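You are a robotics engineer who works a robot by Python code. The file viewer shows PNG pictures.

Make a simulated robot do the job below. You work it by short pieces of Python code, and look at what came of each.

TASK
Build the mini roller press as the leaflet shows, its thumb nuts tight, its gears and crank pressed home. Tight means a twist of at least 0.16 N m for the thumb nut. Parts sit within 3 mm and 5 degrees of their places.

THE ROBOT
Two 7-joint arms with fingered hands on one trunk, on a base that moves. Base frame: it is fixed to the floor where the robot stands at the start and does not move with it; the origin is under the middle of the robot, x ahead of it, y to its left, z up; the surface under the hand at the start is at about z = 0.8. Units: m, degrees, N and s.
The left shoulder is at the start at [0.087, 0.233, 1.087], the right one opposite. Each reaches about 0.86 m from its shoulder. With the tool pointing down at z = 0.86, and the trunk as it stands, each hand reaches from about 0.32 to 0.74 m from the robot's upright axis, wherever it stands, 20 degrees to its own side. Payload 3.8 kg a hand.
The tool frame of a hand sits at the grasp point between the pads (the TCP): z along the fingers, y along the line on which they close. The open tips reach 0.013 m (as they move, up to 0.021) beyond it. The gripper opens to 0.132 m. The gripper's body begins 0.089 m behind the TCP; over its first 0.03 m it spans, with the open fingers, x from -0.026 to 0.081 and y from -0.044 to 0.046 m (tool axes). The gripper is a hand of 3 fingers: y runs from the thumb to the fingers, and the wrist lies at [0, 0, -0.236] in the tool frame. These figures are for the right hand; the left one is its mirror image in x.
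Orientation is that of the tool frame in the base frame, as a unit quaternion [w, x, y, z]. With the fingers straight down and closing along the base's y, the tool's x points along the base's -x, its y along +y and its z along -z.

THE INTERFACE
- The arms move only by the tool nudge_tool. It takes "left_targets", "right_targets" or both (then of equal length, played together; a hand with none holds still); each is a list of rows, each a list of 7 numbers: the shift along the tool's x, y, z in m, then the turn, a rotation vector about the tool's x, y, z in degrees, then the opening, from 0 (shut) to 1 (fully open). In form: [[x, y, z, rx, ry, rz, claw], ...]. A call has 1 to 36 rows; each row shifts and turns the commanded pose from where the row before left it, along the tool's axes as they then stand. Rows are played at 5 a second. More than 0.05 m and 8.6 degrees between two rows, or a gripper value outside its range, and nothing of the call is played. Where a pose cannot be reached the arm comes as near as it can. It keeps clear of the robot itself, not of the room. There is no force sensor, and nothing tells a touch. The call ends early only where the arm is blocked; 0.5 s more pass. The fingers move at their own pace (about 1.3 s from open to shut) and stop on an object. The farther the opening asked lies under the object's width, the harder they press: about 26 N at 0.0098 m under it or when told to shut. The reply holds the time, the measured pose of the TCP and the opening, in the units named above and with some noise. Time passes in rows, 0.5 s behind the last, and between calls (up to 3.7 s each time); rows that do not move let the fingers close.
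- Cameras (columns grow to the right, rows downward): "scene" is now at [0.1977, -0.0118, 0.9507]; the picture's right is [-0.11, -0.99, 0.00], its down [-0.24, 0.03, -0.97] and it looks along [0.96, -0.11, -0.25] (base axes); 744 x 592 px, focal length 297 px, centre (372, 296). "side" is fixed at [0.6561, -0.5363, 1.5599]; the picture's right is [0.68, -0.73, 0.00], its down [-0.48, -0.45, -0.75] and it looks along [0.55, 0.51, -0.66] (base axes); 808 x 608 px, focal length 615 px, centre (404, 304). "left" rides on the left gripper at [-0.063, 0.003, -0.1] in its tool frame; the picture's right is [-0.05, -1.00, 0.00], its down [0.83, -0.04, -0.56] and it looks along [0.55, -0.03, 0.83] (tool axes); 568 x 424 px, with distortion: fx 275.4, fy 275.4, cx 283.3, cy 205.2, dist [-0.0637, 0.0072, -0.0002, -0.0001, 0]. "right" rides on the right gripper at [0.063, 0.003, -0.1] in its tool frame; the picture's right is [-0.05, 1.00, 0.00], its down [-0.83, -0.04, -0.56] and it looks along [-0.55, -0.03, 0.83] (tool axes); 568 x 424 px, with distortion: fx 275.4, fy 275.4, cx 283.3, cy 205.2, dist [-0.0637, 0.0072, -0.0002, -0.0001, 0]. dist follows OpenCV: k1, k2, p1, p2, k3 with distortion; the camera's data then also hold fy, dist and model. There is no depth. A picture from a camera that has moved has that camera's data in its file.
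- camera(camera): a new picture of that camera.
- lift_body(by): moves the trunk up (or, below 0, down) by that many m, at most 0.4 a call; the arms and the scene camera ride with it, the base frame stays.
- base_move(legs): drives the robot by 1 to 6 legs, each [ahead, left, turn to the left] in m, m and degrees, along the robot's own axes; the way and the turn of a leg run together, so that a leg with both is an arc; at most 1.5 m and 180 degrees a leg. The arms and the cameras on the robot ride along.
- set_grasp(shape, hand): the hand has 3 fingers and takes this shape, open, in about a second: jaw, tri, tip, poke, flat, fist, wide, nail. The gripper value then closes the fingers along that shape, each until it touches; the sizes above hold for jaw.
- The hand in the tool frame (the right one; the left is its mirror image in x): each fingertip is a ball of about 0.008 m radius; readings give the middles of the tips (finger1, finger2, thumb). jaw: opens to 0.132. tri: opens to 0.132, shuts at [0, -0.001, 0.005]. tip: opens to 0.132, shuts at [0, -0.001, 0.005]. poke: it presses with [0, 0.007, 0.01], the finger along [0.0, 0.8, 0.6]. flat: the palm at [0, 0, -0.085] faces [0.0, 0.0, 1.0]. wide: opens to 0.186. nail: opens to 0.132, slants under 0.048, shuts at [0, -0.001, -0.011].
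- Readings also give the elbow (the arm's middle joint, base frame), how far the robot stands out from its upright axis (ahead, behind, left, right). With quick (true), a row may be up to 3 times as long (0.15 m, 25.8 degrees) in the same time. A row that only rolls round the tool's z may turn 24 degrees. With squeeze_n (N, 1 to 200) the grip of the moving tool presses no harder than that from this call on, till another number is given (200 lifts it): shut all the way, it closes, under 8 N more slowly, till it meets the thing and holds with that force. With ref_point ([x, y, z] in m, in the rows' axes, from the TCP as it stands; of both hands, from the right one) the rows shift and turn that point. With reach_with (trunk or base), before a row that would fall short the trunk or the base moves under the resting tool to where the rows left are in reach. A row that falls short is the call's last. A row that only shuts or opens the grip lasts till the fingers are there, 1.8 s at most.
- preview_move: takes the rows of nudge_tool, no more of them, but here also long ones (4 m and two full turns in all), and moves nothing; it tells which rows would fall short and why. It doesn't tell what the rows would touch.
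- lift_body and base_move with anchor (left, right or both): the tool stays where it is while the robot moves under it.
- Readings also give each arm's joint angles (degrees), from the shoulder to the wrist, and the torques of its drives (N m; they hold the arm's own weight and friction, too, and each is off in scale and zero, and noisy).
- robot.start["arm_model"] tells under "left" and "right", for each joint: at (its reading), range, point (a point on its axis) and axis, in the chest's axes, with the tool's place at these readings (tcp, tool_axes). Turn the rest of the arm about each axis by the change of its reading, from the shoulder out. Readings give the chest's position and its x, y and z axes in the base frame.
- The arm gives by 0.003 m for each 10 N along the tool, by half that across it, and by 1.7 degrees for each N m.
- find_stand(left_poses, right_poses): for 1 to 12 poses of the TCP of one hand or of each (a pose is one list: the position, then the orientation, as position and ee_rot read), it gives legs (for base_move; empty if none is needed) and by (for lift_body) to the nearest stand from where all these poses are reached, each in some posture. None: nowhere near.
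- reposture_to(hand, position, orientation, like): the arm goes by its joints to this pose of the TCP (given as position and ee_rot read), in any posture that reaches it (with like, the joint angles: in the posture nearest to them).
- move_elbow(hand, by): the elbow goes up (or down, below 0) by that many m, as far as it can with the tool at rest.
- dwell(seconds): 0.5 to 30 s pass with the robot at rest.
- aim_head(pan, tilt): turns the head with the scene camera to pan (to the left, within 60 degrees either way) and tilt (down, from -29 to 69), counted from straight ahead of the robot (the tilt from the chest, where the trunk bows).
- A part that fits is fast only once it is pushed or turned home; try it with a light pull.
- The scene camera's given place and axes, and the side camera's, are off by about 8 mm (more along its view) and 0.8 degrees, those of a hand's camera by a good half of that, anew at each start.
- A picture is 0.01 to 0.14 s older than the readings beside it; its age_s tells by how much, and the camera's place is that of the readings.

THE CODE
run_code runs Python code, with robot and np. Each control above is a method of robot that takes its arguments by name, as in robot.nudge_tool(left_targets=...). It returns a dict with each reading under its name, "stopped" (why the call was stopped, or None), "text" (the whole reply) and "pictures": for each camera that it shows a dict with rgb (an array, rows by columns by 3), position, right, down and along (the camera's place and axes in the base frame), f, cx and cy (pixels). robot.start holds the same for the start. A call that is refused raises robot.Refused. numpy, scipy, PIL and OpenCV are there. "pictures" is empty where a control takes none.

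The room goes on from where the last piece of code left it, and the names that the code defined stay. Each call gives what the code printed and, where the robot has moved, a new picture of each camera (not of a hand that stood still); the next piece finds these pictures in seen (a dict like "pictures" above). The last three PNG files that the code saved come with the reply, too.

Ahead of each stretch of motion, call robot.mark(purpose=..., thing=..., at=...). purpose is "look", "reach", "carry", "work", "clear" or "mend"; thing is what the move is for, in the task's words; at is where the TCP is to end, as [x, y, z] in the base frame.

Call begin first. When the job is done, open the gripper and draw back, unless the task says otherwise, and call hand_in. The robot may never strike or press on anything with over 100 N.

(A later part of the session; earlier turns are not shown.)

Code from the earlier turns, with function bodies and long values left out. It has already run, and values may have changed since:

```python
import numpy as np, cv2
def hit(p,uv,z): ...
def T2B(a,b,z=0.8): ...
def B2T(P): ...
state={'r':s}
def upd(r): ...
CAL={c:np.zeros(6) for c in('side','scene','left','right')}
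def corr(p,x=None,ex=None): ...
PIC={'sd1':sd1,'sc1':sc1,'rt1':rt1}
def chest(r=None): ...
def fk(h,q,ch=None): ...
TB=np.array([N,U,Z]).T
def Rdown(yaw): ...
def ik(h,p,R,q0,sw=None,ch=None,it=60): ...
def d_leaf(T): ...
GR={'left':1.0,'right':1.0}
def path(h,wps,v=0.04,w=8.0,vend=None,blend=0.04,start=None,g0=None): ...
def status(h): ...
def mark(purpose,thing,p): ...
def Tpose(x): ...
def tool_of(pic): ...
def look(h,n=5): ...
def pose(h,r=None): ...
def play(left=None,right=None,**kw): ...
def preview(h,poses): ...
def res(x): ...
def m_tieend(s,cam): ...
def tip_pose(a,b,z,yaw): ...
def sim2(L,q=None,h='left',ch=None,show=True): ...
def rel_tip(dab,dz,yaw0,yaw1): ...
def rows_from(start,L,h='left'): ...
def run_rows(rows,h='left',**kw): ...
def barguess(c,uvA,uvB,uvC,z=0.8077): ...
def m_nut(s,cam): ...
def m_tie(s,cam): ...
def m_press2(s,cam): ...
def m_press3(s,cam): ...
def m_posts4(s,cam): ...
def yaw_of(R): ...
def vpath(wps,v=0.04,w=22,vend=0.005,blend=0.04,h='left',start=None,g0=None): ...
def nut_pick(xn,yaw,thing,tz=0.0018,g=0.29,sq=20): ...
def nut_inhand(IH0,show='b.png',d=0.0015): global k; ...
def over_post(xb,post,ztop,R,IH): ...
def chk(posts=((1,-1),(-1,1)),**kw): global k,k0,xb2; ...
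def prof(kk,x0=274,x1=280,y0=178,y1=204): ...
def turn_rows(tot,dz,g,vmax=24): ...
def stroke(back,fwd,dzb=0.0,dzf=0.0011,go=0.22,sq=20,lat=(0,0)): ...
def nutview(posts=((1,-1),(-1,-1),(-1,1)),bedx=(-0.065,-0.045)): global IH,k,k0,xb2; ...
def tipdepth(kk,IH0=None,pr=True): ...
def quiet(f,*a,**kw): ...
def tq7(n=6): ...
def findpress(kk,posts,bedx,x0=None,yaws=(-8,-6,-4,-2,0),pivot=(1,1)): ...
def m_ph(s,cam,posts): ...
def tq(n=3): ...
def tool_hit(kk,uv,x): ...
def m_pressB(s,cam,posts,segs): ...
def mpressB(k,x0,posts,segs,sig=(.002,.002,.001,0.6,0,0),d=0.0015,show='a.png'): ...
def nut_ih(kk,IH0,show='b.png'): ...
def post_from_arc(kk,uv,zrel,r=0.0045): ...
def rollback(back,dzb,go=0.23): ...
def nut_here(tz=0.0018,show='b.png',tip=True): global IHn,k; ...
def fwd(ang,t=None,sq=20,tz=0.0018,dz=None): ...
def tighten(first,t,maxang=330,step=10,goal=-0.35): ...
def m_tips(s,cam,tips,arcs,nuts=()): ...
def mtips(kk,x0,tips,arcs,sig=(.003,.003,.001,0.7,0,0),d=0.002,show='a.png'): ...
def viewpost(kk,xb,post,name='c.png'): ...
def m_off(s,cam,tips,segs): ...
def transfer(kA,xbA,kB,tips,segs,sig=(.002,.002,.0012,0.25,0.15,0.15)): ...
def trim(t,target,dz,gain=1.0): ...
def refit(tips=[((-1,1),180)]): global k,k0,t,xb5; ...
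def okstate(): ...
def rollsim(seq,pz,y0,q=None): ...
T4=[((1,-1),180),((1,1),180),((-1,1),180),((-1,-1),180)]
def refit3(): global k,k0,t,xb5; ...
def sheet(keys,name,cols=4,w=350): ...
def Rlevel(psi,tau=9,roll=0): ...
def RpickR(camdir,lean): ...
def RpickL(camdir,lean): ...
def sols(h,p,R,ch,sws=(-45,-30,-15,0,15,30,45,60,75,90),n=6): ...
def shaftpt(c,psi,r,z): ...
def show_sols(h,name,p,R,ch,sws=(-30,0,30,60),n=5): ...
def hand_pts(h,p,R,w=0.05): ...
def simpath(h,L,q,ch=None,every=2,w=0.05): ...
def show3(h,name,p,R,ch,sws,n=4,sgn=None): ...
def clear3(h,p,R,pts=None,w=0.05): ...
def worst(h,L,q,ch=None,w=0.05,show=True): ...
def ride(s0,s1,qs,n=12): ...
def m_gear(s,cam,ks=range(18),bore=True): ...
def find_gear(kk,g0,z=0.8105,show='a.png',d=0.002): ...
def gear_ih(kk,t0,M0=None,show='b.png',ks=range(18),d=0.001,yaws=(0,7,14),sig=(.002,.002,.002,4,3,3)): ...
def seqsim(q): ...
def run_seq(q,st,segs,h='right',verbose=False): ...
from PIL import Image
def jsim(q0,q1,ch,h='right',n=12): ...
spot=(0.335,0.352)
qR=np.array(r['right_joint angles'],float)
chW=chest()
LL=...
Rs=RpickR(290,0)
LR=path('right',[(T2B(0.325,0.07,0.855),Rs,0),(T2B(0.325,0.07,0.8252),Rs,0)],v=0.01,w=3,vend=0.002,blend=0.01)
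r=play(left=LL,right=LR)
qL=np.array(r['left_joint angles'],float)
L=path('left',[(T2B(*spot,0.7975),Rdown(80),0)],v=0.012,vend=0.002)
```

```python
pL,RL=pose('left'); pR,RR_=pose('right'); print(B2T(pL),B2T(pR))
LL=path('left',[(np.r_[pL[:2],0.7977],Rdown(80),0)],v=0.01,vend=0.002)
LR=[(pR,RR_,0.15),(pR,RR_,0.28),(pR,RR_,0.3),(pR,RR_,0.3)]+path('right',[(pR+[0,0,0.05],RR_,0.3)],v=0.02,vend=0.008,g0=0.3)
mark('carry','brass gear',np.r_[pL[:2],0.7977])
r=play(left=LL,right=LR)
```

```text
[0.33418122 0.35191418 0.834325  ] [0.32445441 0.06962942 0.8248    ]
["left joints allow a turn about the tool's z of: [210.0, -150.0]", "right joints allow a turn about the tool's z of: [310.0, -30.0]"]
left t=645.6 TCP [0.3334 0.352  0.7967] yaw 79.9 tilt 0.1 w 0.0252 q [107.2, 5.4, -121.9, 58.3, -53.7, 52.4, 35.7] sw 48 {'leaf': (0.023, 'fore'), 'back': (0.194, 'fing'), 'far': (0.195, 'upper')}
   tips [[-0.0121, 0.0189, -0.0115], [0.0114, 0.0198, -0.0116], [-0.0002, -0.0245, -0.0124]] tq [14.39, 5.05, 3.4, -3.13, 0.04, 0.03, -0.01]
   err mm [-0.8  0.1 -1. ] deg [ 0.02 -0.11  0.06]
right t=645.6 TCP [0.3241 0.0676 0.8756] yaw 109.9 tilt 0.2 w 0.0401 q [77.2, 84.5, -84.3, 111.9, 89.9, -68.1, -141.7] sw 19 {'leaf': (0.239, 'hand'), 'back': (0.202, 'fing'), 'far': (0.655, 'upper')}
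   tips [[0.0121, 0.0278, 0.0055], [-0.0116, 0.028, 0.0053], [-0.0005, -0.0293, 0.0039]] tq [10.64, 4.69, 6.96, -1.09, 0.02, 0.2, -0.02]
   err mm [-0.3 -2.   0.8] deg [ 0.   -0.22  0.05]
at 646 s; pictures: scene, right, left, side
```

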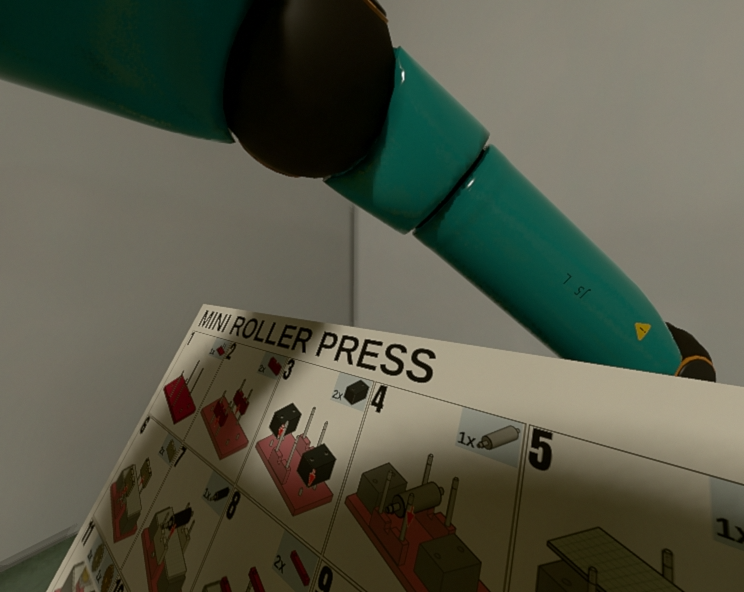

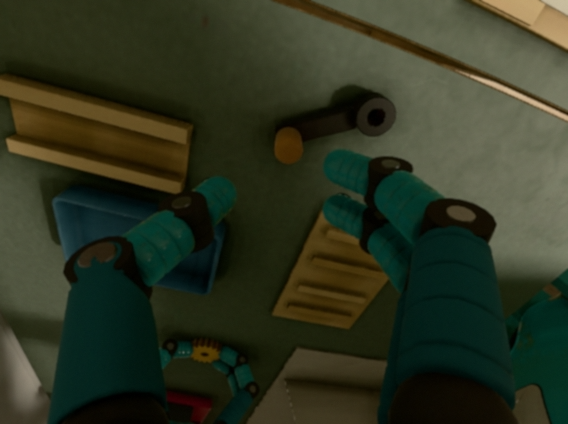

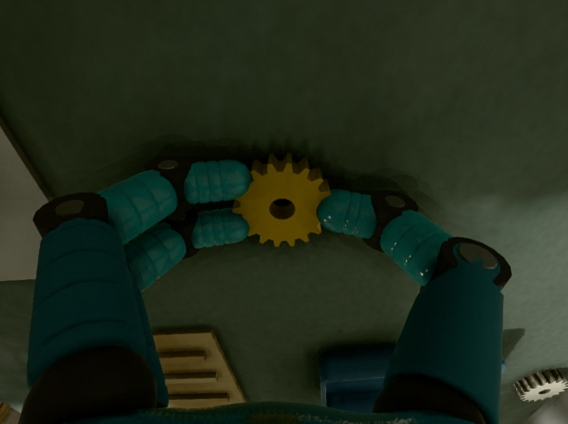

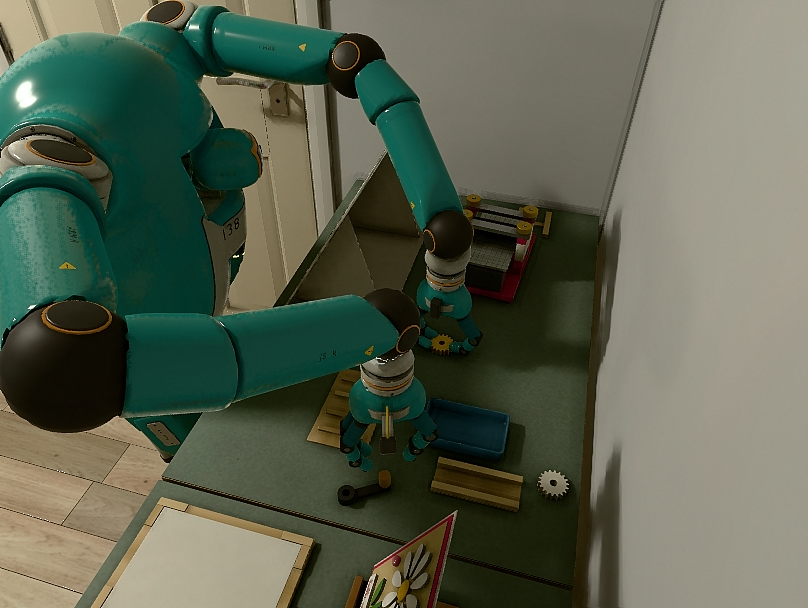

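```python
KCR4=look('right',8)
c4=corr(PIC[KCR4]); HUB=B2T(hit(c4,(376,116.5),0.8145)); HDL=B2T(hit(c4,(288.5,151),0.827)); print(HUB.round(4),HDL.round(4),np.degrees(np.arctan2(*(HDL-HUB)[1::-1])))
BOX={'tray':((0.335,0.145,0.8),(0.475,0.24,0.8235)),'chan':((0.378,0.072,0.8),(0.503,0.133,0.82)),'rest':((0.183,0.105,0.8),(0.278,0.258,0.813)),
     'crank':((0.265,0.025,0.8),(0.336,0.08,0.829)),'card':((0.29,-0.26,0.8),(0.45,-0.09,1.02)),'brass':((0.312,0.33,0.8),(0.356,0.374,0.8105))}
def clear4(h,p,R,pts=None,w=0.03,nail=False):
    L=hand_pts(h,p,R,w)
    if nail: L=[(c-R[:,2]*0.016 if n=='tip' else c-R[:,2]*0.004 if n=='dist' else c,r_,n) for c,r_,n in L]
    if pts is not None: L+=[(pts[1]+(pts[3]-pts[1])*t,0.045,'upper') for t in np.linspace(0,1,9)]+[(pts[3],0.052,'elbow')]+[(pts[3]+(pts[5]-pts[3])*t,0.045-0.006*t,'fore') for t in np.linspace(0,1,13)]
    T=B2T(np.array([l[0] for l in L])); r_=np.array([l[1] for l in L]); out={}
    D={n:np.linalg.norm(np.maximum(np.maximum(np.array(lo)-T,T-np.array(hi)),0),axis=1)-r_ for n,(lo,hi) in BOX.items()}
    D['leaf']=d_leaf(T)-r_; D['back']=0.588-T[:,0]-r_; D['table']=np.where(T[:,0]>0,T[:,2]-0.8005-r_,1)
    for n,d in D.items(): out[n]=(round(float(d.min()),3),L[d.argmin()][2])
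    return out
chW=chest()
for PC_,ps_ in [((0.38,0.51),255),((0.38,0.51),260),((0.385,0.555),255),((0.385,0.555),262),((0.385,0.555),270),((0.385,0.575),270)]:
    print(PC_,ps_)
    for r_ in (0.06,0.11):
        p=shaftpt(PC_,ps_,r_,0.842); R=Rlevel(ps_,5)
        q,e,pts=ik('right',p,R,[72,41,-108,76,69,42,99],30,chW,it=150); c=clear4('right',p,R,pts,nail=True)
        print('   ',r_,q.round(0),round(e,4),{k:v for k,v in c.items() if v[0]<0.05})
```

```text
[0.2713 0.0351 0.8145] [0.3162 0.0667 0.827 ] 35.15498143896329
(0.38, 0.51) 255
    0.06 [  74.   40. -110.   81.   84.   42.   86.] 0.0 {'tray': (0.008, 'wrist'), 'rest': (0.014, 'wrist'), 'brass': (-0.006, 'brk'), 'table': (0.004, 'brk')}
    0.11 [  70.   47. -108.   87.   79.   42.   85.] 0.0 {'tray': (0.006, 'hand'), 'rest': (0.009, 'wrist'), 'brass': (0.019, 'prox'), 'table': (0.004, 'brk')}
(0.38, 0.51) 260
    0.06 [  74.   39. -109.   75.   70.   42.   99.] 0.0 {'tray': (-0.002, 'wrist'), 'rest': (0.029, 'wrist'), 'brass': (-0.006, 'brk'), 'table': (0.004, 'brk')}
    0.11 [  70.   47. -106.   81.   65.   43.   99.] 0.0 {'tray': (-0.003, 'hand'), 'chan': (0.039, 'wrist'), 'rest': (0.023, 'wrist'), 'brass': (0.022, 'knuck'), 'table': (0.004, 'brk')}
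(0.385, 0.555) 255
    0.06 [  77.   33. -112.   75.   89.   42.   86.] 0.0 {'tray': (0.014, 'wrist'), 'rest': (0.017, 'wrist'), 'brass': (-0.004, 'brk'), 'table': (0.004, 'brk')}
    0.11 [  74.   41. -111.   83.   85.   42.   84.] 0.0 {'tray': (0.013, 'hand'), 'rest': (0.011, 'wrist'), 'brass': (-0.006, 'brk'), 'table': (0.004, 'brk')}
(0.385, 0.555) 262
    0.06 [  76.   32. -110.   66.   69.   42.  104.] 0.0 {'tray': (0.003, 'wrist'), 'rest': (0.041, 'wrist'), 'brass': (-0.004, 'brk'), 'table': (0.004, 'brk')}
    0.11 [  73.   40. -108.   73.   65.   43.  103.] 0.0 {'tray': (-0.003, 'wrist'), 'rest': (0.035, 'wrist'), 'brass': (-0.006, 'brk'), 'table': (0.004, 'brk')}
(0.385, 0.555) 270
    0.06 [  75.   28. -108.   53.   49.   50.  124.] 0.0 {'tray': (0.002, 'wrist'), 'brass': (0.016, 'hand'), 'table': (0.004, 'brk')}
    0.11 [  72.   36. -106.   59.   45.   51.  123.] 0.0001 {'tray': (-0.003, 'wrist'), 'chan': (0.046, 'wrist'), 'brass': (0.016, 'palm'), 'table': (0.004, 'brk')}
(0.385, 0.575) 270
    0.06 [  75.   25. -109.   49.   50.   49.  125.] 0.0 {'tray': (0.014, 'wrist'), 'brass': (0.016, 'hand'), 'table': (0.004, 'brk')}
    0.11 [  73.   33. -107.   57.   47.   50.  123.] 0.0001 {'tray': (-0.003, 'wrist'), 'brass': (0.016, 'palm'), 'table': (0.004, 'brk')}
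at 646 s; pictures: none, as the robot has not moved
```

```python
PC=(0.388,0.568); PSI=255
mark('clear','brass gear',T2B(0.334,0.352,0.87))
p,R=pose('left')
L=[(p,R,0.22),(p,R,0.32),(p+[0,0,0.001],R,0.34)]+path('left',[(p+[0,0,0.06],R,0.34),(T2B(0.36,0.46,0.975),Rdown(40),0.6),(T2B(0.3807,0.608,0.965),Rdown(-5),0.8)],v=0.035,w=7.5,vend=0.008,blend=0.05,start=(p+[0,0,0.001],R),g0=0.34)
qL=np.array(state['r']['left_joint angles'],float); worst('left',L,qL,w=0)
if preview('left',L):
    r=play(left=L[:7]); mark('reach','roller press',T2B(0.3807,0.608,0.906)) if False else None
print(len(L))
```

```text
18 rows q [ 109.   41. -107.   62.  -62.   74.  -73.] max|q| [117.  41. 122.  69.  62.  74.  73.] sw 32 {'leaf': (0.034, 'fore', 0), 'back': (0.12, 'cam', 17), 'far': (0.111, 'elbow', 17), 'table': (-0.017, 'tip', 0)}
preview: every row is in reach
["left joints allow a turn about the tool's z of: [200.0, -170.0]"]
left t=648.5 TCP [0.3414 0.3859 0.8937] yaw 67.2 tilt 0.2 w 0.054 q [116.2, 16.2, -117.9, 67.7, -52.1, 58.0, 21.4] sw 48 {'leaf': (0.093, 'fore'), 'back': (0.184, 'fing'), 'far': (0.192, 'upper')}
   tips [[-0.0117, 0.0369, -0.0059], [0.0123, 0.036, -0.006], [0.0001, -0.0353, -0.0073]] tq [15.49, 5.36, 4.35, -4.19, 0.08, 0.06, 0.06]
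   err mm [-0.8  0.2 -0.5] deg [-0.11 -0.1   0.32]
18
at 648 s; pictures: scene, left, side
```

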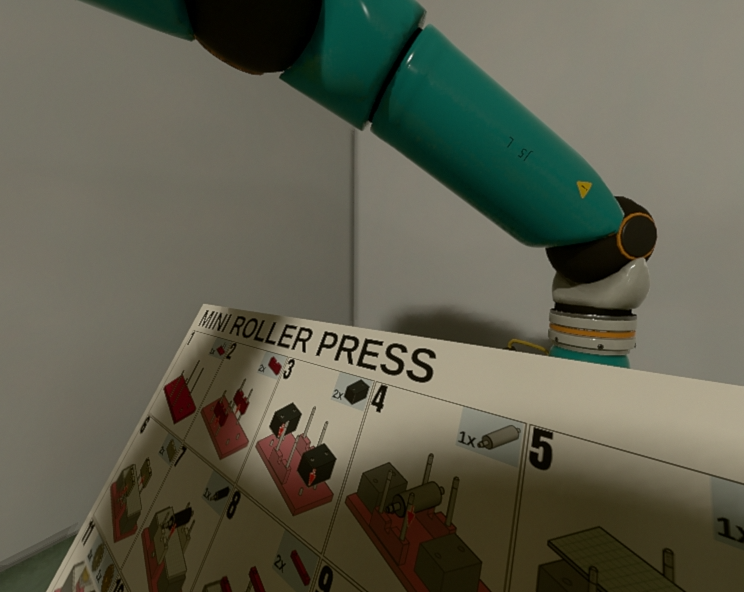

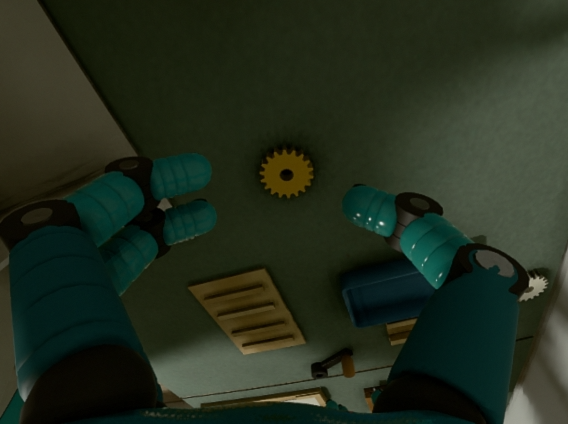

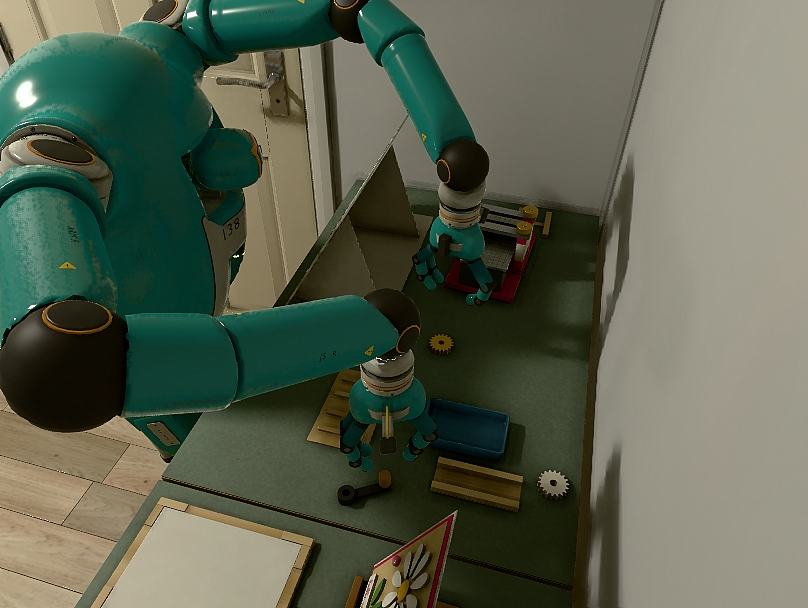

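```python
KBG=look('left',5); XBR=find_gear(KBG,(0.335,0.352),show='a.png'); print(XBR[:4])
mark('reach','white gear and roller press',T2B(0.538,0.126,0.85))
r=upd(robot.set_grasp(shape='nail',hand='right')); GR['right']=1.0; status('right')
qR=np.array(r['right_joint angles'],float); qL=np.array(r['left_joint angles'],float); chW=chest()
LL=path('left',[(T2B(0.36,0.46,0.975),Rdown(40),0.6),(T2B(0.3807,0.608,0.965),Rdown(-5),0.8)],v=0.03,w=6.5,vend=0.008,blend=0.05)
LR=path('right',[(T2B(0.42,0.10,0.895),RpickR(232,2),0.5),(T2B(0.532,0.126,0.86),RpickR(185,4),0.36)],v=0.03,w=8,vend=0.008,blend=0.05)
worst('left',LL,qL,w=0); worst('right',LR,qR,w=0); print(len(LL),len(LR))
for pp,RR,g in LR[::2]: print({k:v for k,v in clear4('right',pp,RR,None,max(0.03,g*0.132)).items() if v[0]<0.05})
print(preview('left',LL),preview('right',LR))
```

```text
fit [0.3352, 0.352, 0.8111, -4.6045, 0.0, 0.0, 0.0209, 0.0173, 0.005, 0.0009, 0.002] 
  sd [0.0001, 0.0002, 0.0005, 0.1304, 0.0, 0.0, 0.0, 0.0, 0.0, 0.0, 0.0] n 136 / 136 med|e| 0.09
[ 0.33524535  0.35195551  0.81111369 -4.60445813]
right t=649.4 TCP [0.3234 0.0687 0.8745] yaw 109.9 tilt 0.2 w 0.1267 q [77.2, 84.5, -84.3, 111.9, 89.9, -68.1, -141.7] sw 19 {'leaf': (0.237, 'hand'), 'back': (0.178, 'fing'), 'far': (0.655, 'upper')}
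   tips [[0.0126, 0.0725, 0.0063], [-0.0122, 0.0728, 0.0059], [-0.0001, -0.072, 0.0059]] tq [10.76, 4.82, 7.32, -0.53, 0.0, 0.1, 0.01]
13 rows q [ 109.   41. -108.   62.  -61.   73.  -74.] max|q| [118.  41. 118.  69.  61.  73.  74.] sw 33 {'leaf': (0.109, 'fore', 0), 'back': (0.12, 'cam', 12), 'far': (0.112, 'elbow', 12), 'table': (0.088, 'tip', 0)}
15 rows q [ 83.  50. -84.  49.  97. -72. -65.] max|q| [ 83.  84.  84. 112.  97.  72. 142.] sw 14 {'leaf': (0.245, 'brk', 0), 'back': (0.017, 'brk', 14), 'far': (0.661, 'knuck', 14), 'table': (0.045, 'tip', 14)}
13 15
{'chan': (0.042, 'tip'), 'crank': (0.033, 'tip')}
{'chan': (0.048, 'tip'), 'crank': (0.038, 'tip')}
{'crank': (0.045, 'tip')}
{}
{}
{'tray': (0.04, 'tip'), 'chan': (0.043, 'tip')}
{'tray': (0.033, 'tip'), 'chan': (0.036, 'tip'), 'back': (0.036, 'brk')}
{'tray': (0.044, 'tip'), 'chan': (0.036, 'tip'), 'back': (0.017, 'brk'), 'table': (0.045, 'tip')}
preview: every row is in reach
preview: every row is in reach
True True
at 649 s; pictures: scene, right, side, a.png
```

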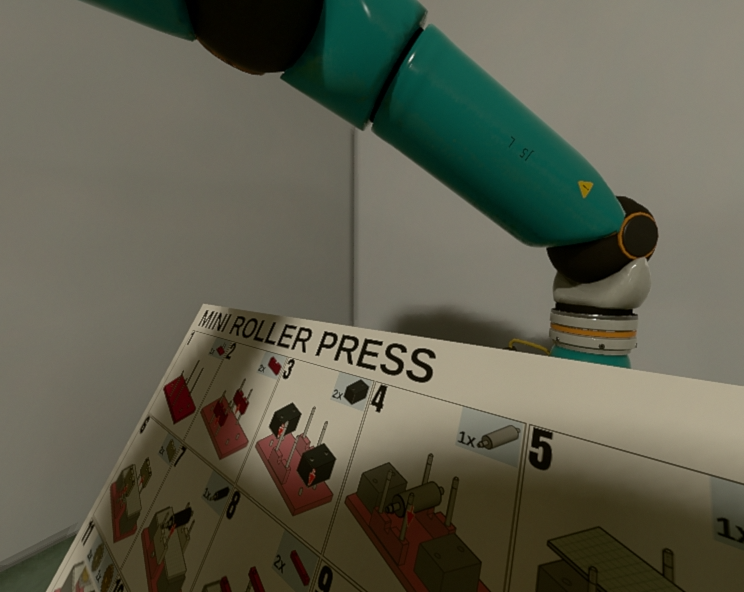

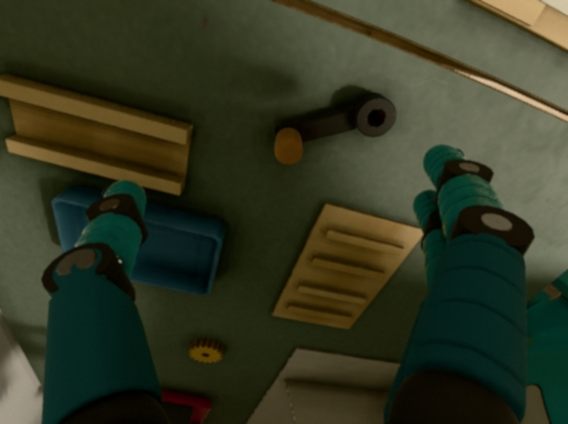

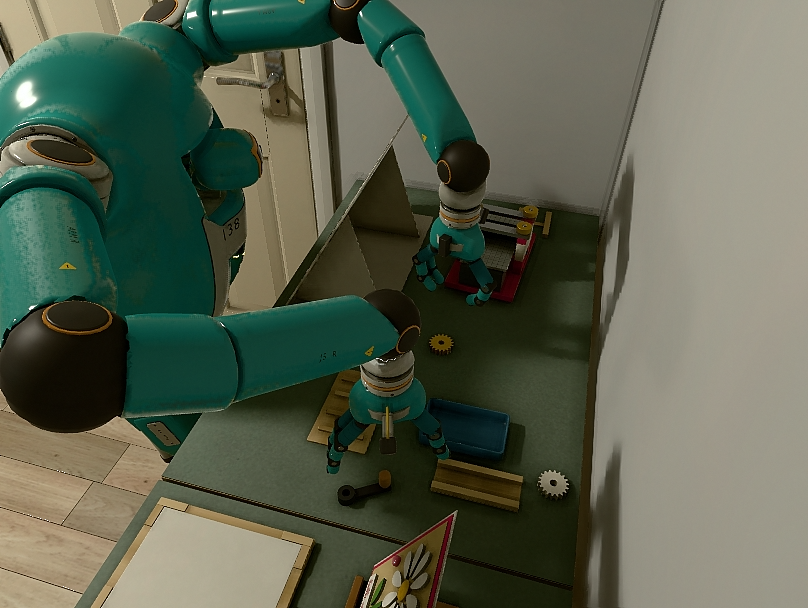

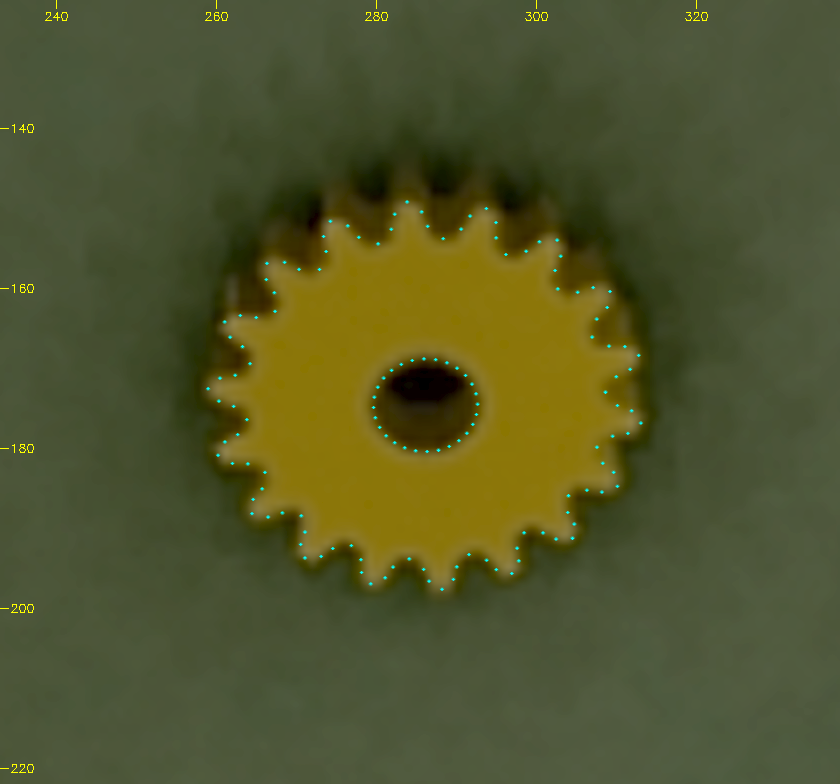

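```python
r=play(left=LL,right=LR)
KP1=look('left',8); KW1=look('right',8)
print(T4)
XW=find_gear(KW1,(0.544,0.126),show='a.png',d=0.003); print(XW[:4])
Image.fromarray(np.clip(PIC[KP1]['rgb'],0,255).astype(np.uint8)).resize((1136,848)).save('b.png')
```

```text
["left joints allow a turn about the tool's z of: [100.0, -260.0]", "right joints allow a turn about the tool's z of: [240.0, -100.0]"]
left t=652.8 TCP [0.3783 0.6083 0.9658] yaw -4.6 tilt 0.2 w 0.1057 q [109.4, 42.1, -107.0, 63.4, -61.6, 73.3, -72.7] sw 32 {'leaf': (0.13, 'fore'), 'back': (0.122, 'cam'), 'far': (0.084, 'elbow')}
   tips [[-0.0118, 0.0612, 0.0063], [0.012, 0.0603, 0.006], [0.0004, -0.062, 0.0046]] tq [17.0, 3.73, 5.18, -3.32, 0.01, -0.07, 0.03]
   err mm [-2.4  0.3  0.8] deg [ 0.16  0.03 -0.39]
right t=652.8 TCP [0.5314 0.126  0.8603] yaw 5.0 tilt 4.0 w 0.0478 q [83.8, 50.5, -83.6, 50.1, 96.6, -72.0, -64.5] sw 14 {'leaf': (0.246, 'upper'), 'back': (0.018, 'hand'), 'far': (0.654, 'upper')}
   tips [[0.0122, 0.031, -0.0113], [-0.0122, 0.0308, -0.0095], [0.0, -0.0334, -0.0109]] tq [17.34, 5.64, 5.1, -1.61, -0.09, 0.35, 0.06]
   err mm [-0.6  0.   0.3] deg [-0.11  0.    0.  ]
[((1, -1), 180), ((1, 1), 180), ((-1, 1), 180), ((-1, -1), 180)]
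fit [0.5441, 0.1303, 0.8126, 9.806, 0.0, 0.0, 0.0209, 0.0173, 0.005, 0.0009, 0.002] 
  sd [0.0002, 0.0, 0.0004, 0.1382, 0.0, 0.0, 0.0, 0.0, 0.0, 0.0, 0.0] n 136 / 136 med|e| 0.24
[0.54411843 0.13025725 0.81263535 9.80603317]
at 653 s; pictures: scene, right, left, side, a.png, b.png
```

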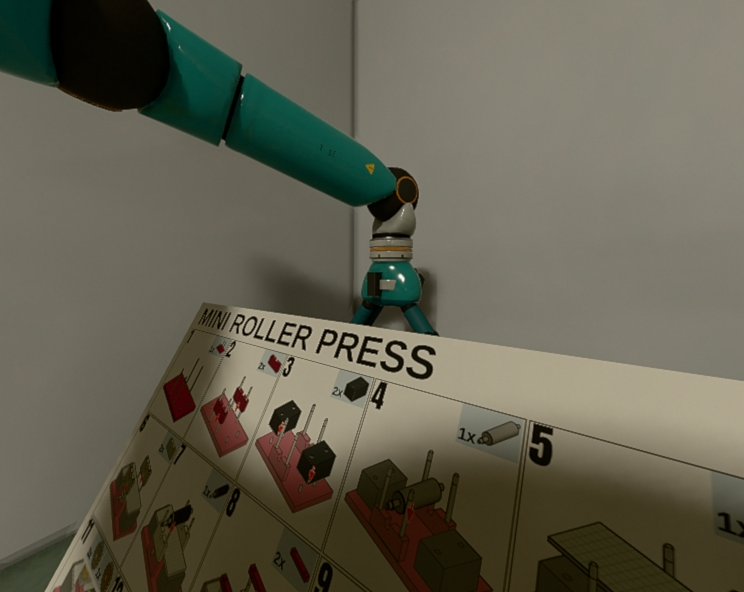

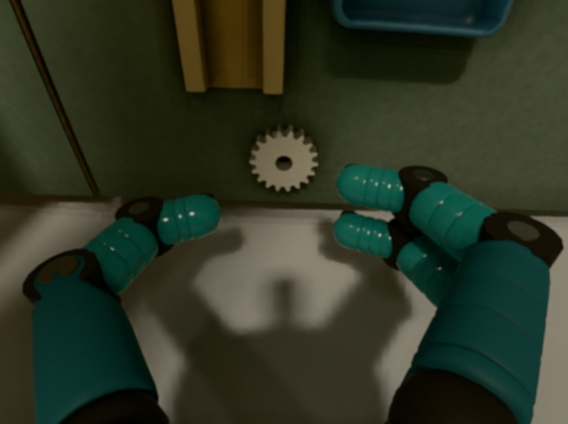

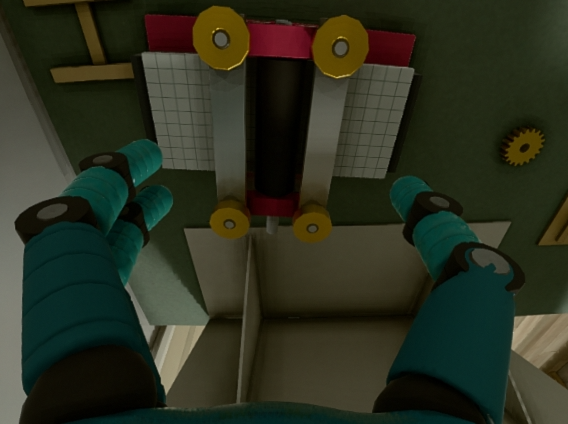

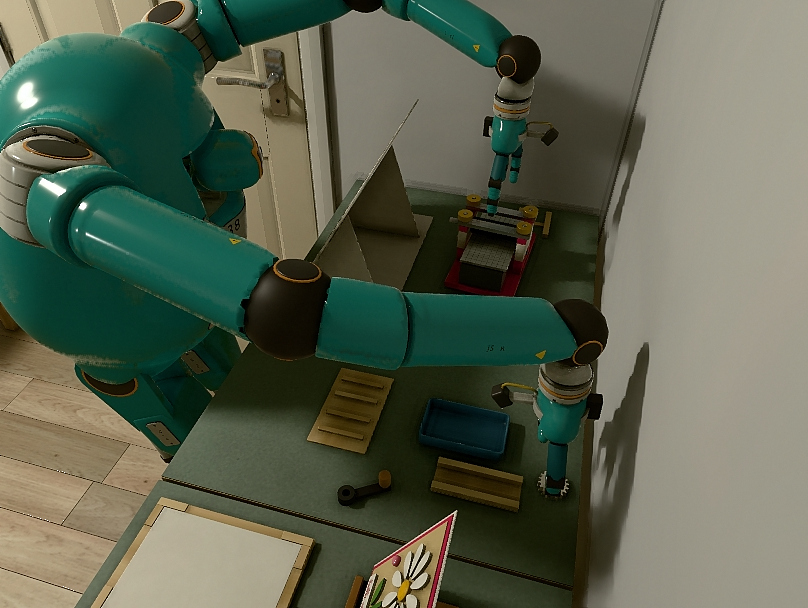

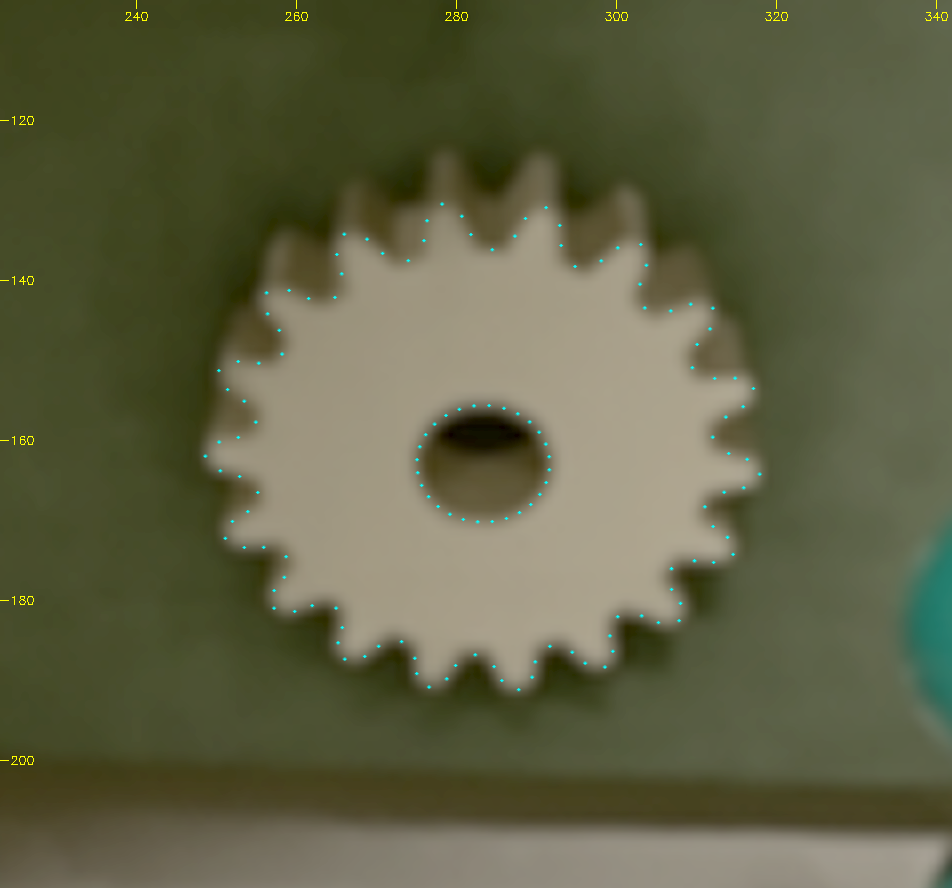

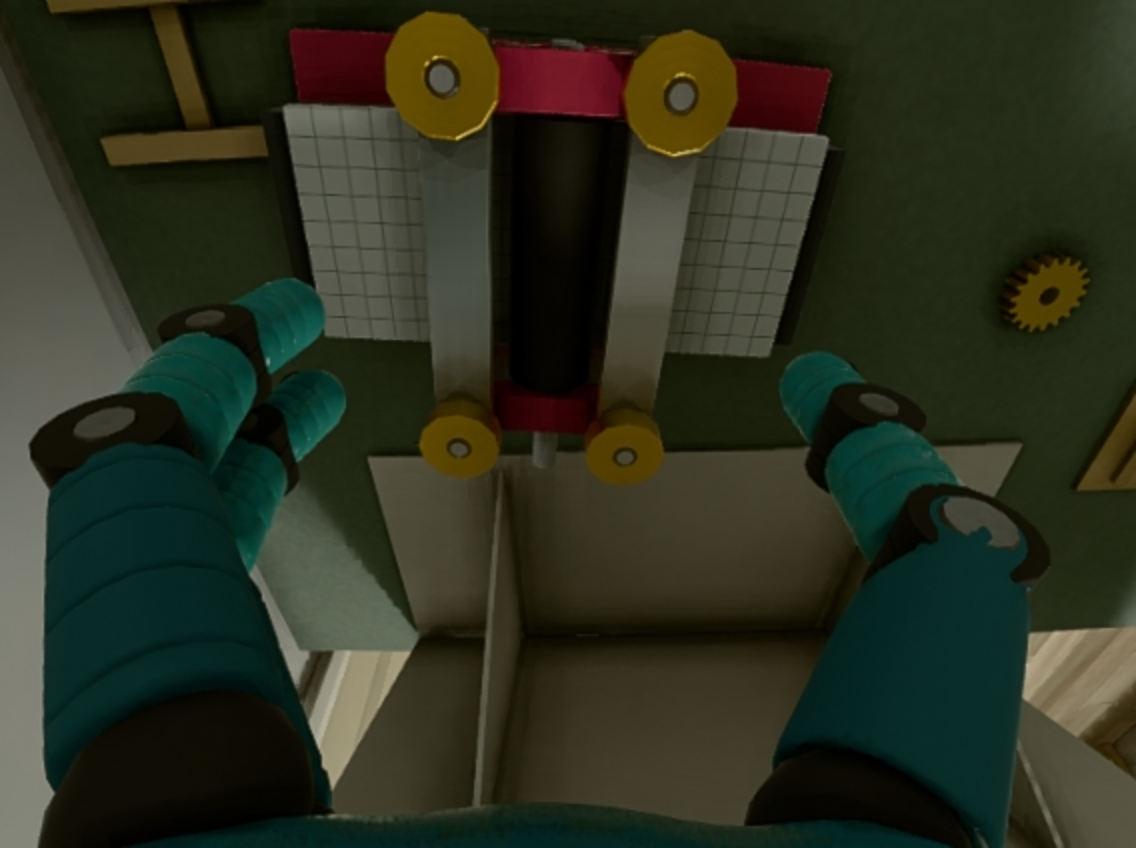

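```python
print(CAL)
XB1=mtips(KP1,[0.3807,0.610,0.8162,-5,0,0],T4,[],d=0.002,show='a.png'); print(XB1[:6])
cp=corr(PIC[KP1])
def inpress(P,x): 
    P0,Q=Tpose(x); return (Q.T@(P-P0)*1000).round(1)
zb=XB1[2]+0.0469
for uv in [(142.5,52),(414,67.5),(385,178),(163,169)]: print('bed corner',inpress(hit(cp,uv,zb),XB1))
for uv in [(145.5,14.5),(415,35)]: print('plate corner',inpress(hit(cp,uv,XB1[2]),XB1))
for uv in [(185,228),(511,221.5)]: print('leaflet foot',B2T(hit(cp,uv,0.802)).round(4))
for uv in [(50,68),(131,64),(131,78)]: print('H',B2T(hit(cp,uv,0.812)).round(4))
cw=corr(PIC[KW1])
for uv in [(230,200),(330,203),(100,196)]: print('table edge',B2T(hit(cw,uv,0.8005)).round(4))
```

```text
{'side': array([-0.00020276,  0.00207354,  0.00644741, -0.0079761 ,  0.01222956,
       -0.00135222]), 'scene': array([ 0.00468776, -0.00089425, -0.00793092,  0.00457232, -0.00775986,
       -0.00594505]), 'left': array([ 0.00142887,  0.00245969, -0.00515595, -0.00168948,  0.00545041,
       -0.00533113]), 'right': array([ 0.00415419,  0.00089883, -0.00227857, -0.00509019, -0.00518416,
       -0.00408496])}
fit [0.3807, 0.6132, 0.8171, -5.0774, 0.0, 0.0, 0.0] 
  sd [0.0001, 0.0, 0.0001, 0.0419, 0.0, 0.0, 0.0] n 80 / 80 med|e| 0.16
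[ 0.38069757  0.61317865  0.81714279 -5.07736128  0.          0.        ]
bed corner [43.  93.8 46.9]
bed corner [ 45.6 -93.9  46.9]
bed corner [-42.1 -96.1  46.9]
bed corner [-45.9  93.8  46.9]
plate corner [ 65.7 107.7   0. ]
plate corner [  65.8 -108.3    0. ]
leaflet foot [0.2309 0.7349 0.802 ]
leaflet foot [0.2302 0.3159 0.802 ]
H [0.4214 0.8152 0.812 ]
H [0.4201 0.7395 0.812 ]
H [0.4087 0.7429 0.812 ]
table edge [0.5824 0.0931 0.8005]
table edge [0.5827 0.1655 0.8005]
table edge [ 0.5819 -0.0027  0.8005]
at 653 s; pictures: a.png
```

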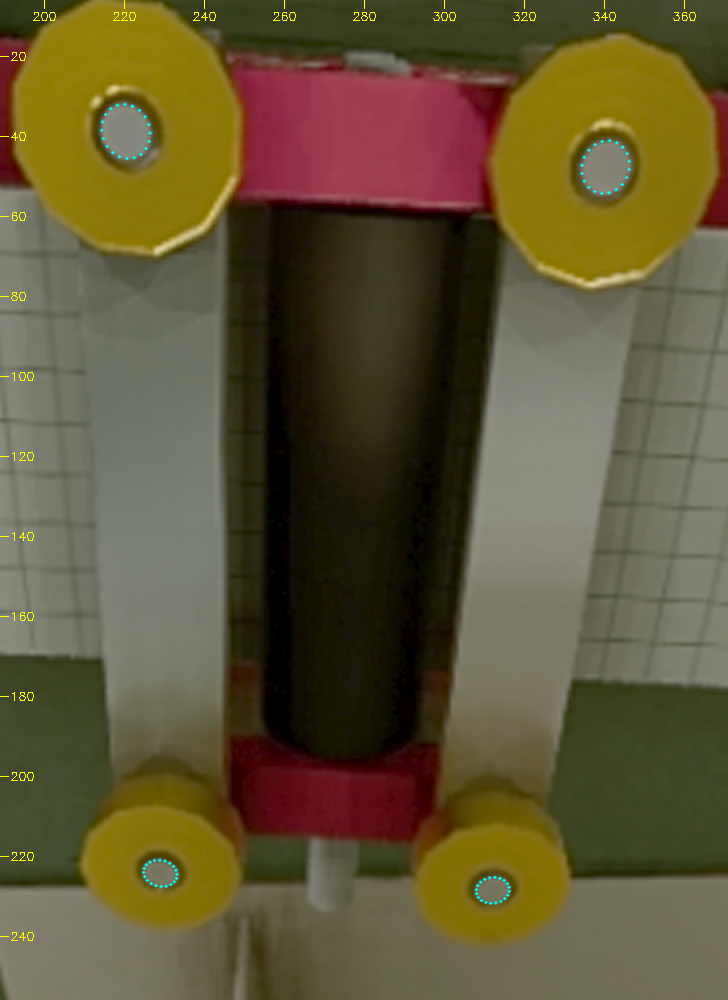

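```python
RW=RpickR(185,4); PW=T2B(0.5447,0.1303,0.8105)+RW@np.array([0,0.0008,0.0138])
PL=T2B(XB1[0],XB1[1],0.907)+Rdown(XB1[3])@np.array([0,0.0005,0]); RLp=Rdown(XB1[3])
print(B2T(PW),B2T(PL))
LL=path('left',[(PL+[0,0,0.03],RLp,0.76),(PL,RLp,0.72)],v=0.014,vend=0.003,blend=0.015)
LR=path('right',[(PW+[0,0,0.03],RW,0.35),(PW+[0,0,0.004],RW,0.34)],v=0.014,vend=0.003,blend=0.015)
qR=np.array(state['r']['right_joint angles'],float); worst('right',LR,qR,w=0.045); print(preview('right',LR))
mark('reach','white gear and roller press',PW)
r=play(left=LL,right=LR)
KP2=look('left',5); KW2=look('right',8)
XW2=find_gear(KW2,(0.5445,0.1303),show='a.png',d=0.002); print(XW2[:4])
```

```text
[0.54558925 0.13118086 0.79673362] [0.38074182 0.61367669 0.907     ]
7 rows q [ 80.  40. -83.  32.  97. -69. -73.] max|q| [84. 50. 84. 50. 97. 72. 73.] sw 13 {'leaf': (0.219, 'upper', 6), 'back': (0.003, 'brk', 4), 'far': (0.656, 'knuck', 3), 'table': (-0.014, 'tip', 6)}
preview: every row is in reach
True
["left joints allow a turn about the tool's z of: [100.0, -260.0]", "right joints allow a turn about the tool's z of: [240.0, -90.0]"]
left t=654.7 TCP [0.3811 0.612  0.9059] yaw -5.2 tilt 0.1 w 0.0935 q [103.8, 38.8, -109.0, 60.5, -62.5, 67.8, -74.3] sw 34 {'leaf': (0.088, 'fore'), 'back': (0.119, 'cam'), 'far': (0.09, 'elbow')}
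   tips [[-0.0124, 0.0558, 0.0045], [0.0119, 0.0547, 0.005], [-0.0004, -0.0567, 0.0037]] tq [17.03, 4.91, 5.03, -3.23, -0.01, -0.08, 0.0]
   err mm [ 0.3 -1.7 -1.1] deg [0.06 0.1  0.11]
right t=654.7 TCP [0.5437 0.1305 0.7982] yaw 5.2 tilt 3.7 w 0.0433 q [79.2, 38.3, -81.8, 29.2, 96.6, -69.3, -74.9] sw 12 {'leaf': (0.194, 'elbow'), 'back': (0.005, 'hand'), 'far': (0.655, 'upper')}
   tips [[0.012, 0.0298, -0.011], [-0.0122, 0.0304, -0.0107], [0.0002, -0.0323, -0.0109]] tq [18.56, 4.74, 4.03, -2.02, -0.05, 0.26, 0.03]
   err mm [-1.9 -0.7 -2.5] deg [ 0.05  0.31 -0.16]
fit [0.5434, 0.1289, 0.8115, 9.6816, 0.0, 0.0, 0.0209, 0.0173, 0.005, 0.0009, 0.002] 
  sd [0.0001, 0.0, 0.0001, 0.0853, 0.0, 0.0, 0.0, 0.0, 0.0, 0.0, 0.0] n 134 / 136 med|e| 0.14
[0.54340325 0.12892642 0.81151136 9.68158596]
at 655 s; pictures: scene, right, left, side, a.png
```

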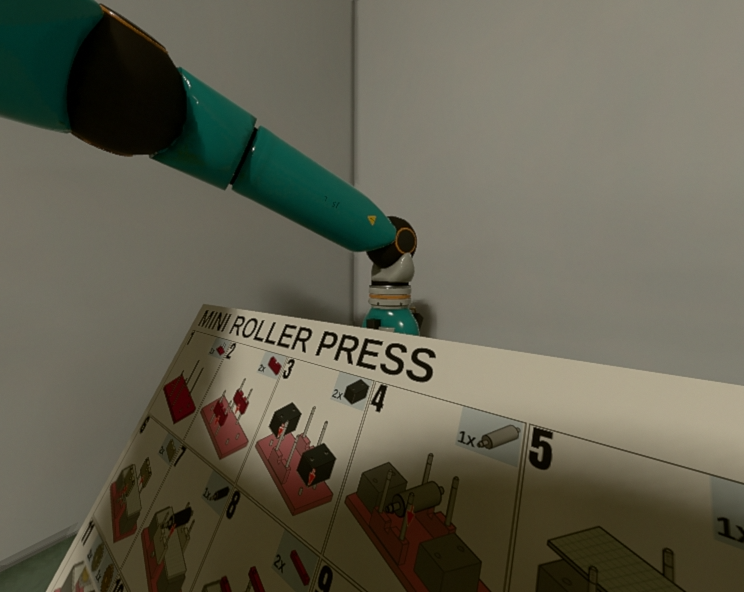

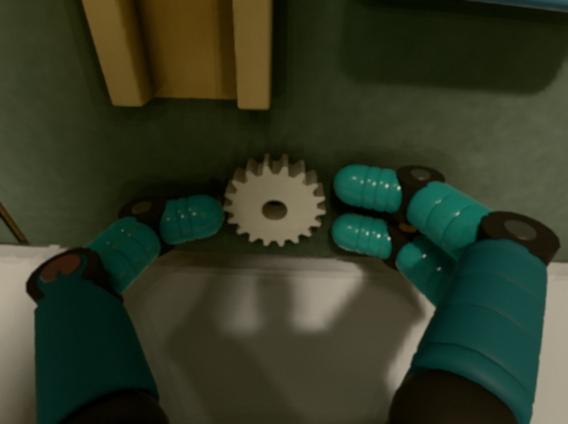

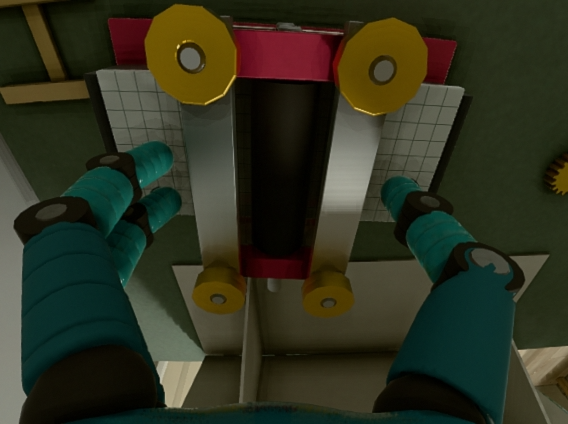

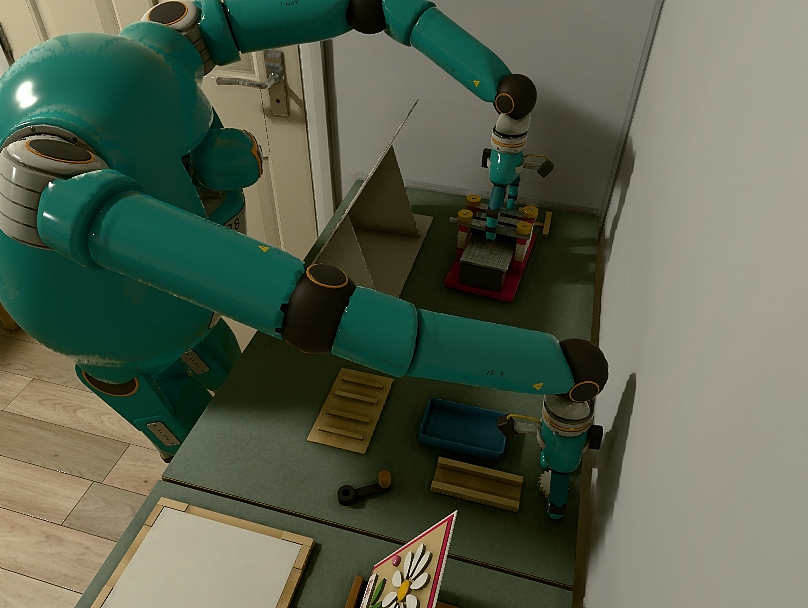

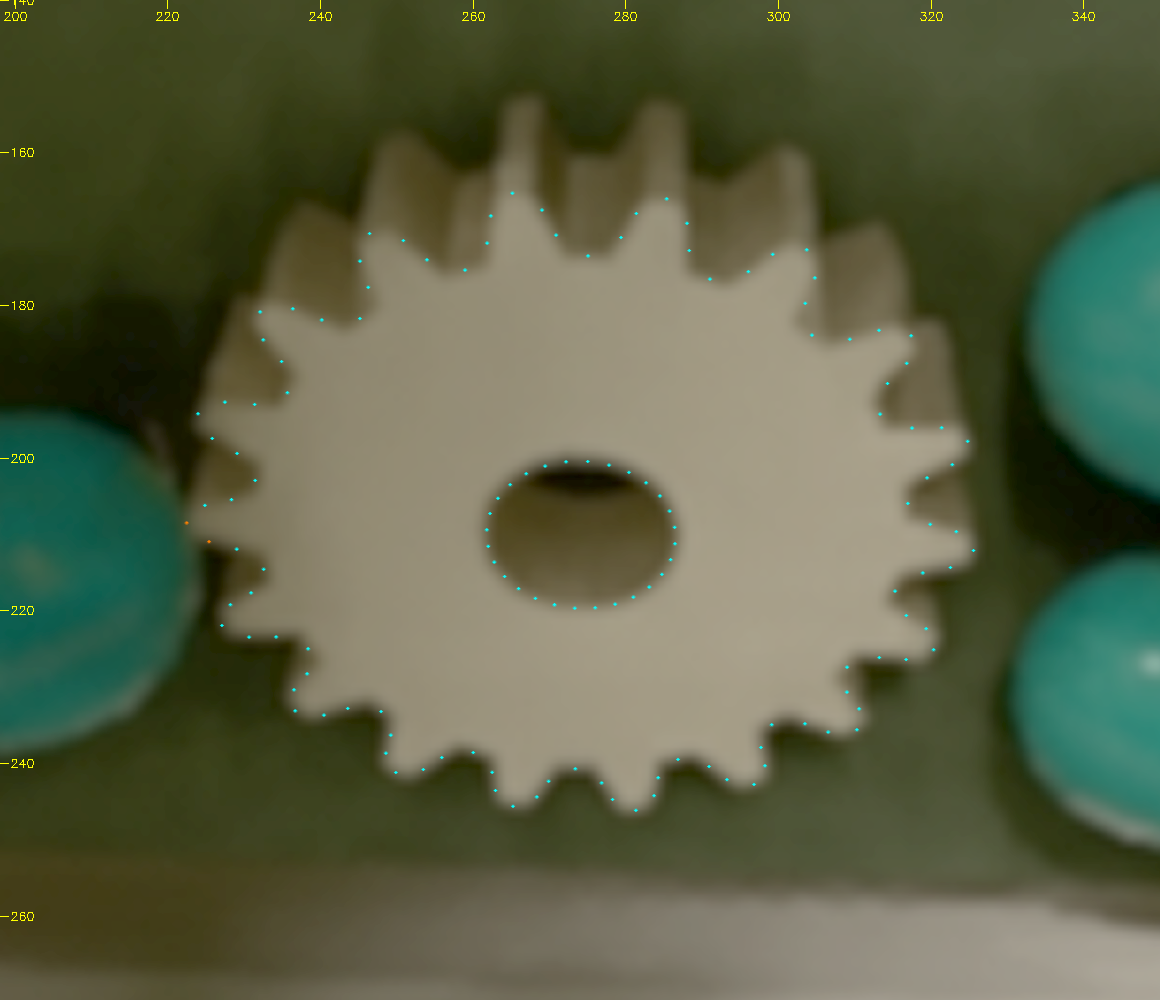

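```python
XB2=mtips(KP2,XB1,T4,[],d=0.0015,show='b.png'); pt,Rt=tool_of(PIC[KP2]); print('TCP in press',inpress(pt,XB2), yaw_of(Rt)-XB2[3])
p,R=tool_of(PIC[KW2]); print('gear in tool',(R.T@(Tpose(XW2)[0]-p)*1000).round(1))
mark('work','white gear',PW)
rows=[[0,-0.0005,0.0012,0,0,0,0.34]]+[[0,0,0,0,0,0,0]]*3
r=run_rows(rows,'right',squeeze_n=16)
mark('carry','white gear',T2B(0.53,0.13,0.85))
p,R=pose('right')
L=[(p+TB@np.array([-0.0008*i,0,0.007*i]),R,0) for i in range(1,6)]
r=play(right=L)
KW3=look('right',8)
GW=gear_ih(KW3,(0,-0.0014,-0.0135),show='a.png')
```

```text
fit [0.3809, 0.6109, 0.8175, -5.1144, 0.0, 0.0, 0.0] 
  sd [0.0, 0.0, 0.0001, 0.0335, 0.0, 0.0, 0.0] n 80 / 80 med|e| 0.23
TCP in press [ 1.7  0.4 89.2] -0.04358841180772455
gear in tool [ -0.3  -0.5 -11.2]
stopped None
right t=656.6 TCP [0.5432 0.1286 0.7985] yaw 5.2 tilt 3.6 w 0.0283 q [79.1, 38.1, -81.8, 29.0, 96.6, -69.3, -75.0] sw 12 {'leaf': (0.193, 'elbow'), 'back': (0.006, 'hand'), 'far': (0.655, 'upper')}
   tips [[0.0115, 0.0217, -0.011], [-0.0123, 0.0218, -0.0109], [0.0008, -0.0247, -0.0136]] tq [18.54, 4.81, 4.03, -1.37, -0.04, 0.22, -0.04]
["right joints allow a turn about the tool's z of: [240.0, -100.0]"]
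right t=658.1 TCP [0.5409 0.1303 0.8318] yaw 5.0 tilt 3.8 w 0.0282 q [82.8, 44.8, -85.3, 40.6, 98.4, -70.5, -69.1] sw 15 {'leaf': (0.224, 'upper'), 'back': (0.008, 'hand'), 'far': (0.654, 'upper')}
   tips [[0.0115, 0.0217, -0.011], [-0.0123, 0.0218, -0.0109], [0.0008, -0.0247, -0.0136]] tq [17.72, 4.62, 5.28, -2.24, -0.02, 0.13, -0.02]
   err mm [ 1.7  1.6 -1.7] deg [ 0.05 -0.16  0.15]
gear in tool [  0.1   0.7 -12.7] axis tilt about y,x 1.4 -2.7 score 38
at 658 s; pictures: scene, right, side, b.png, a.png
```

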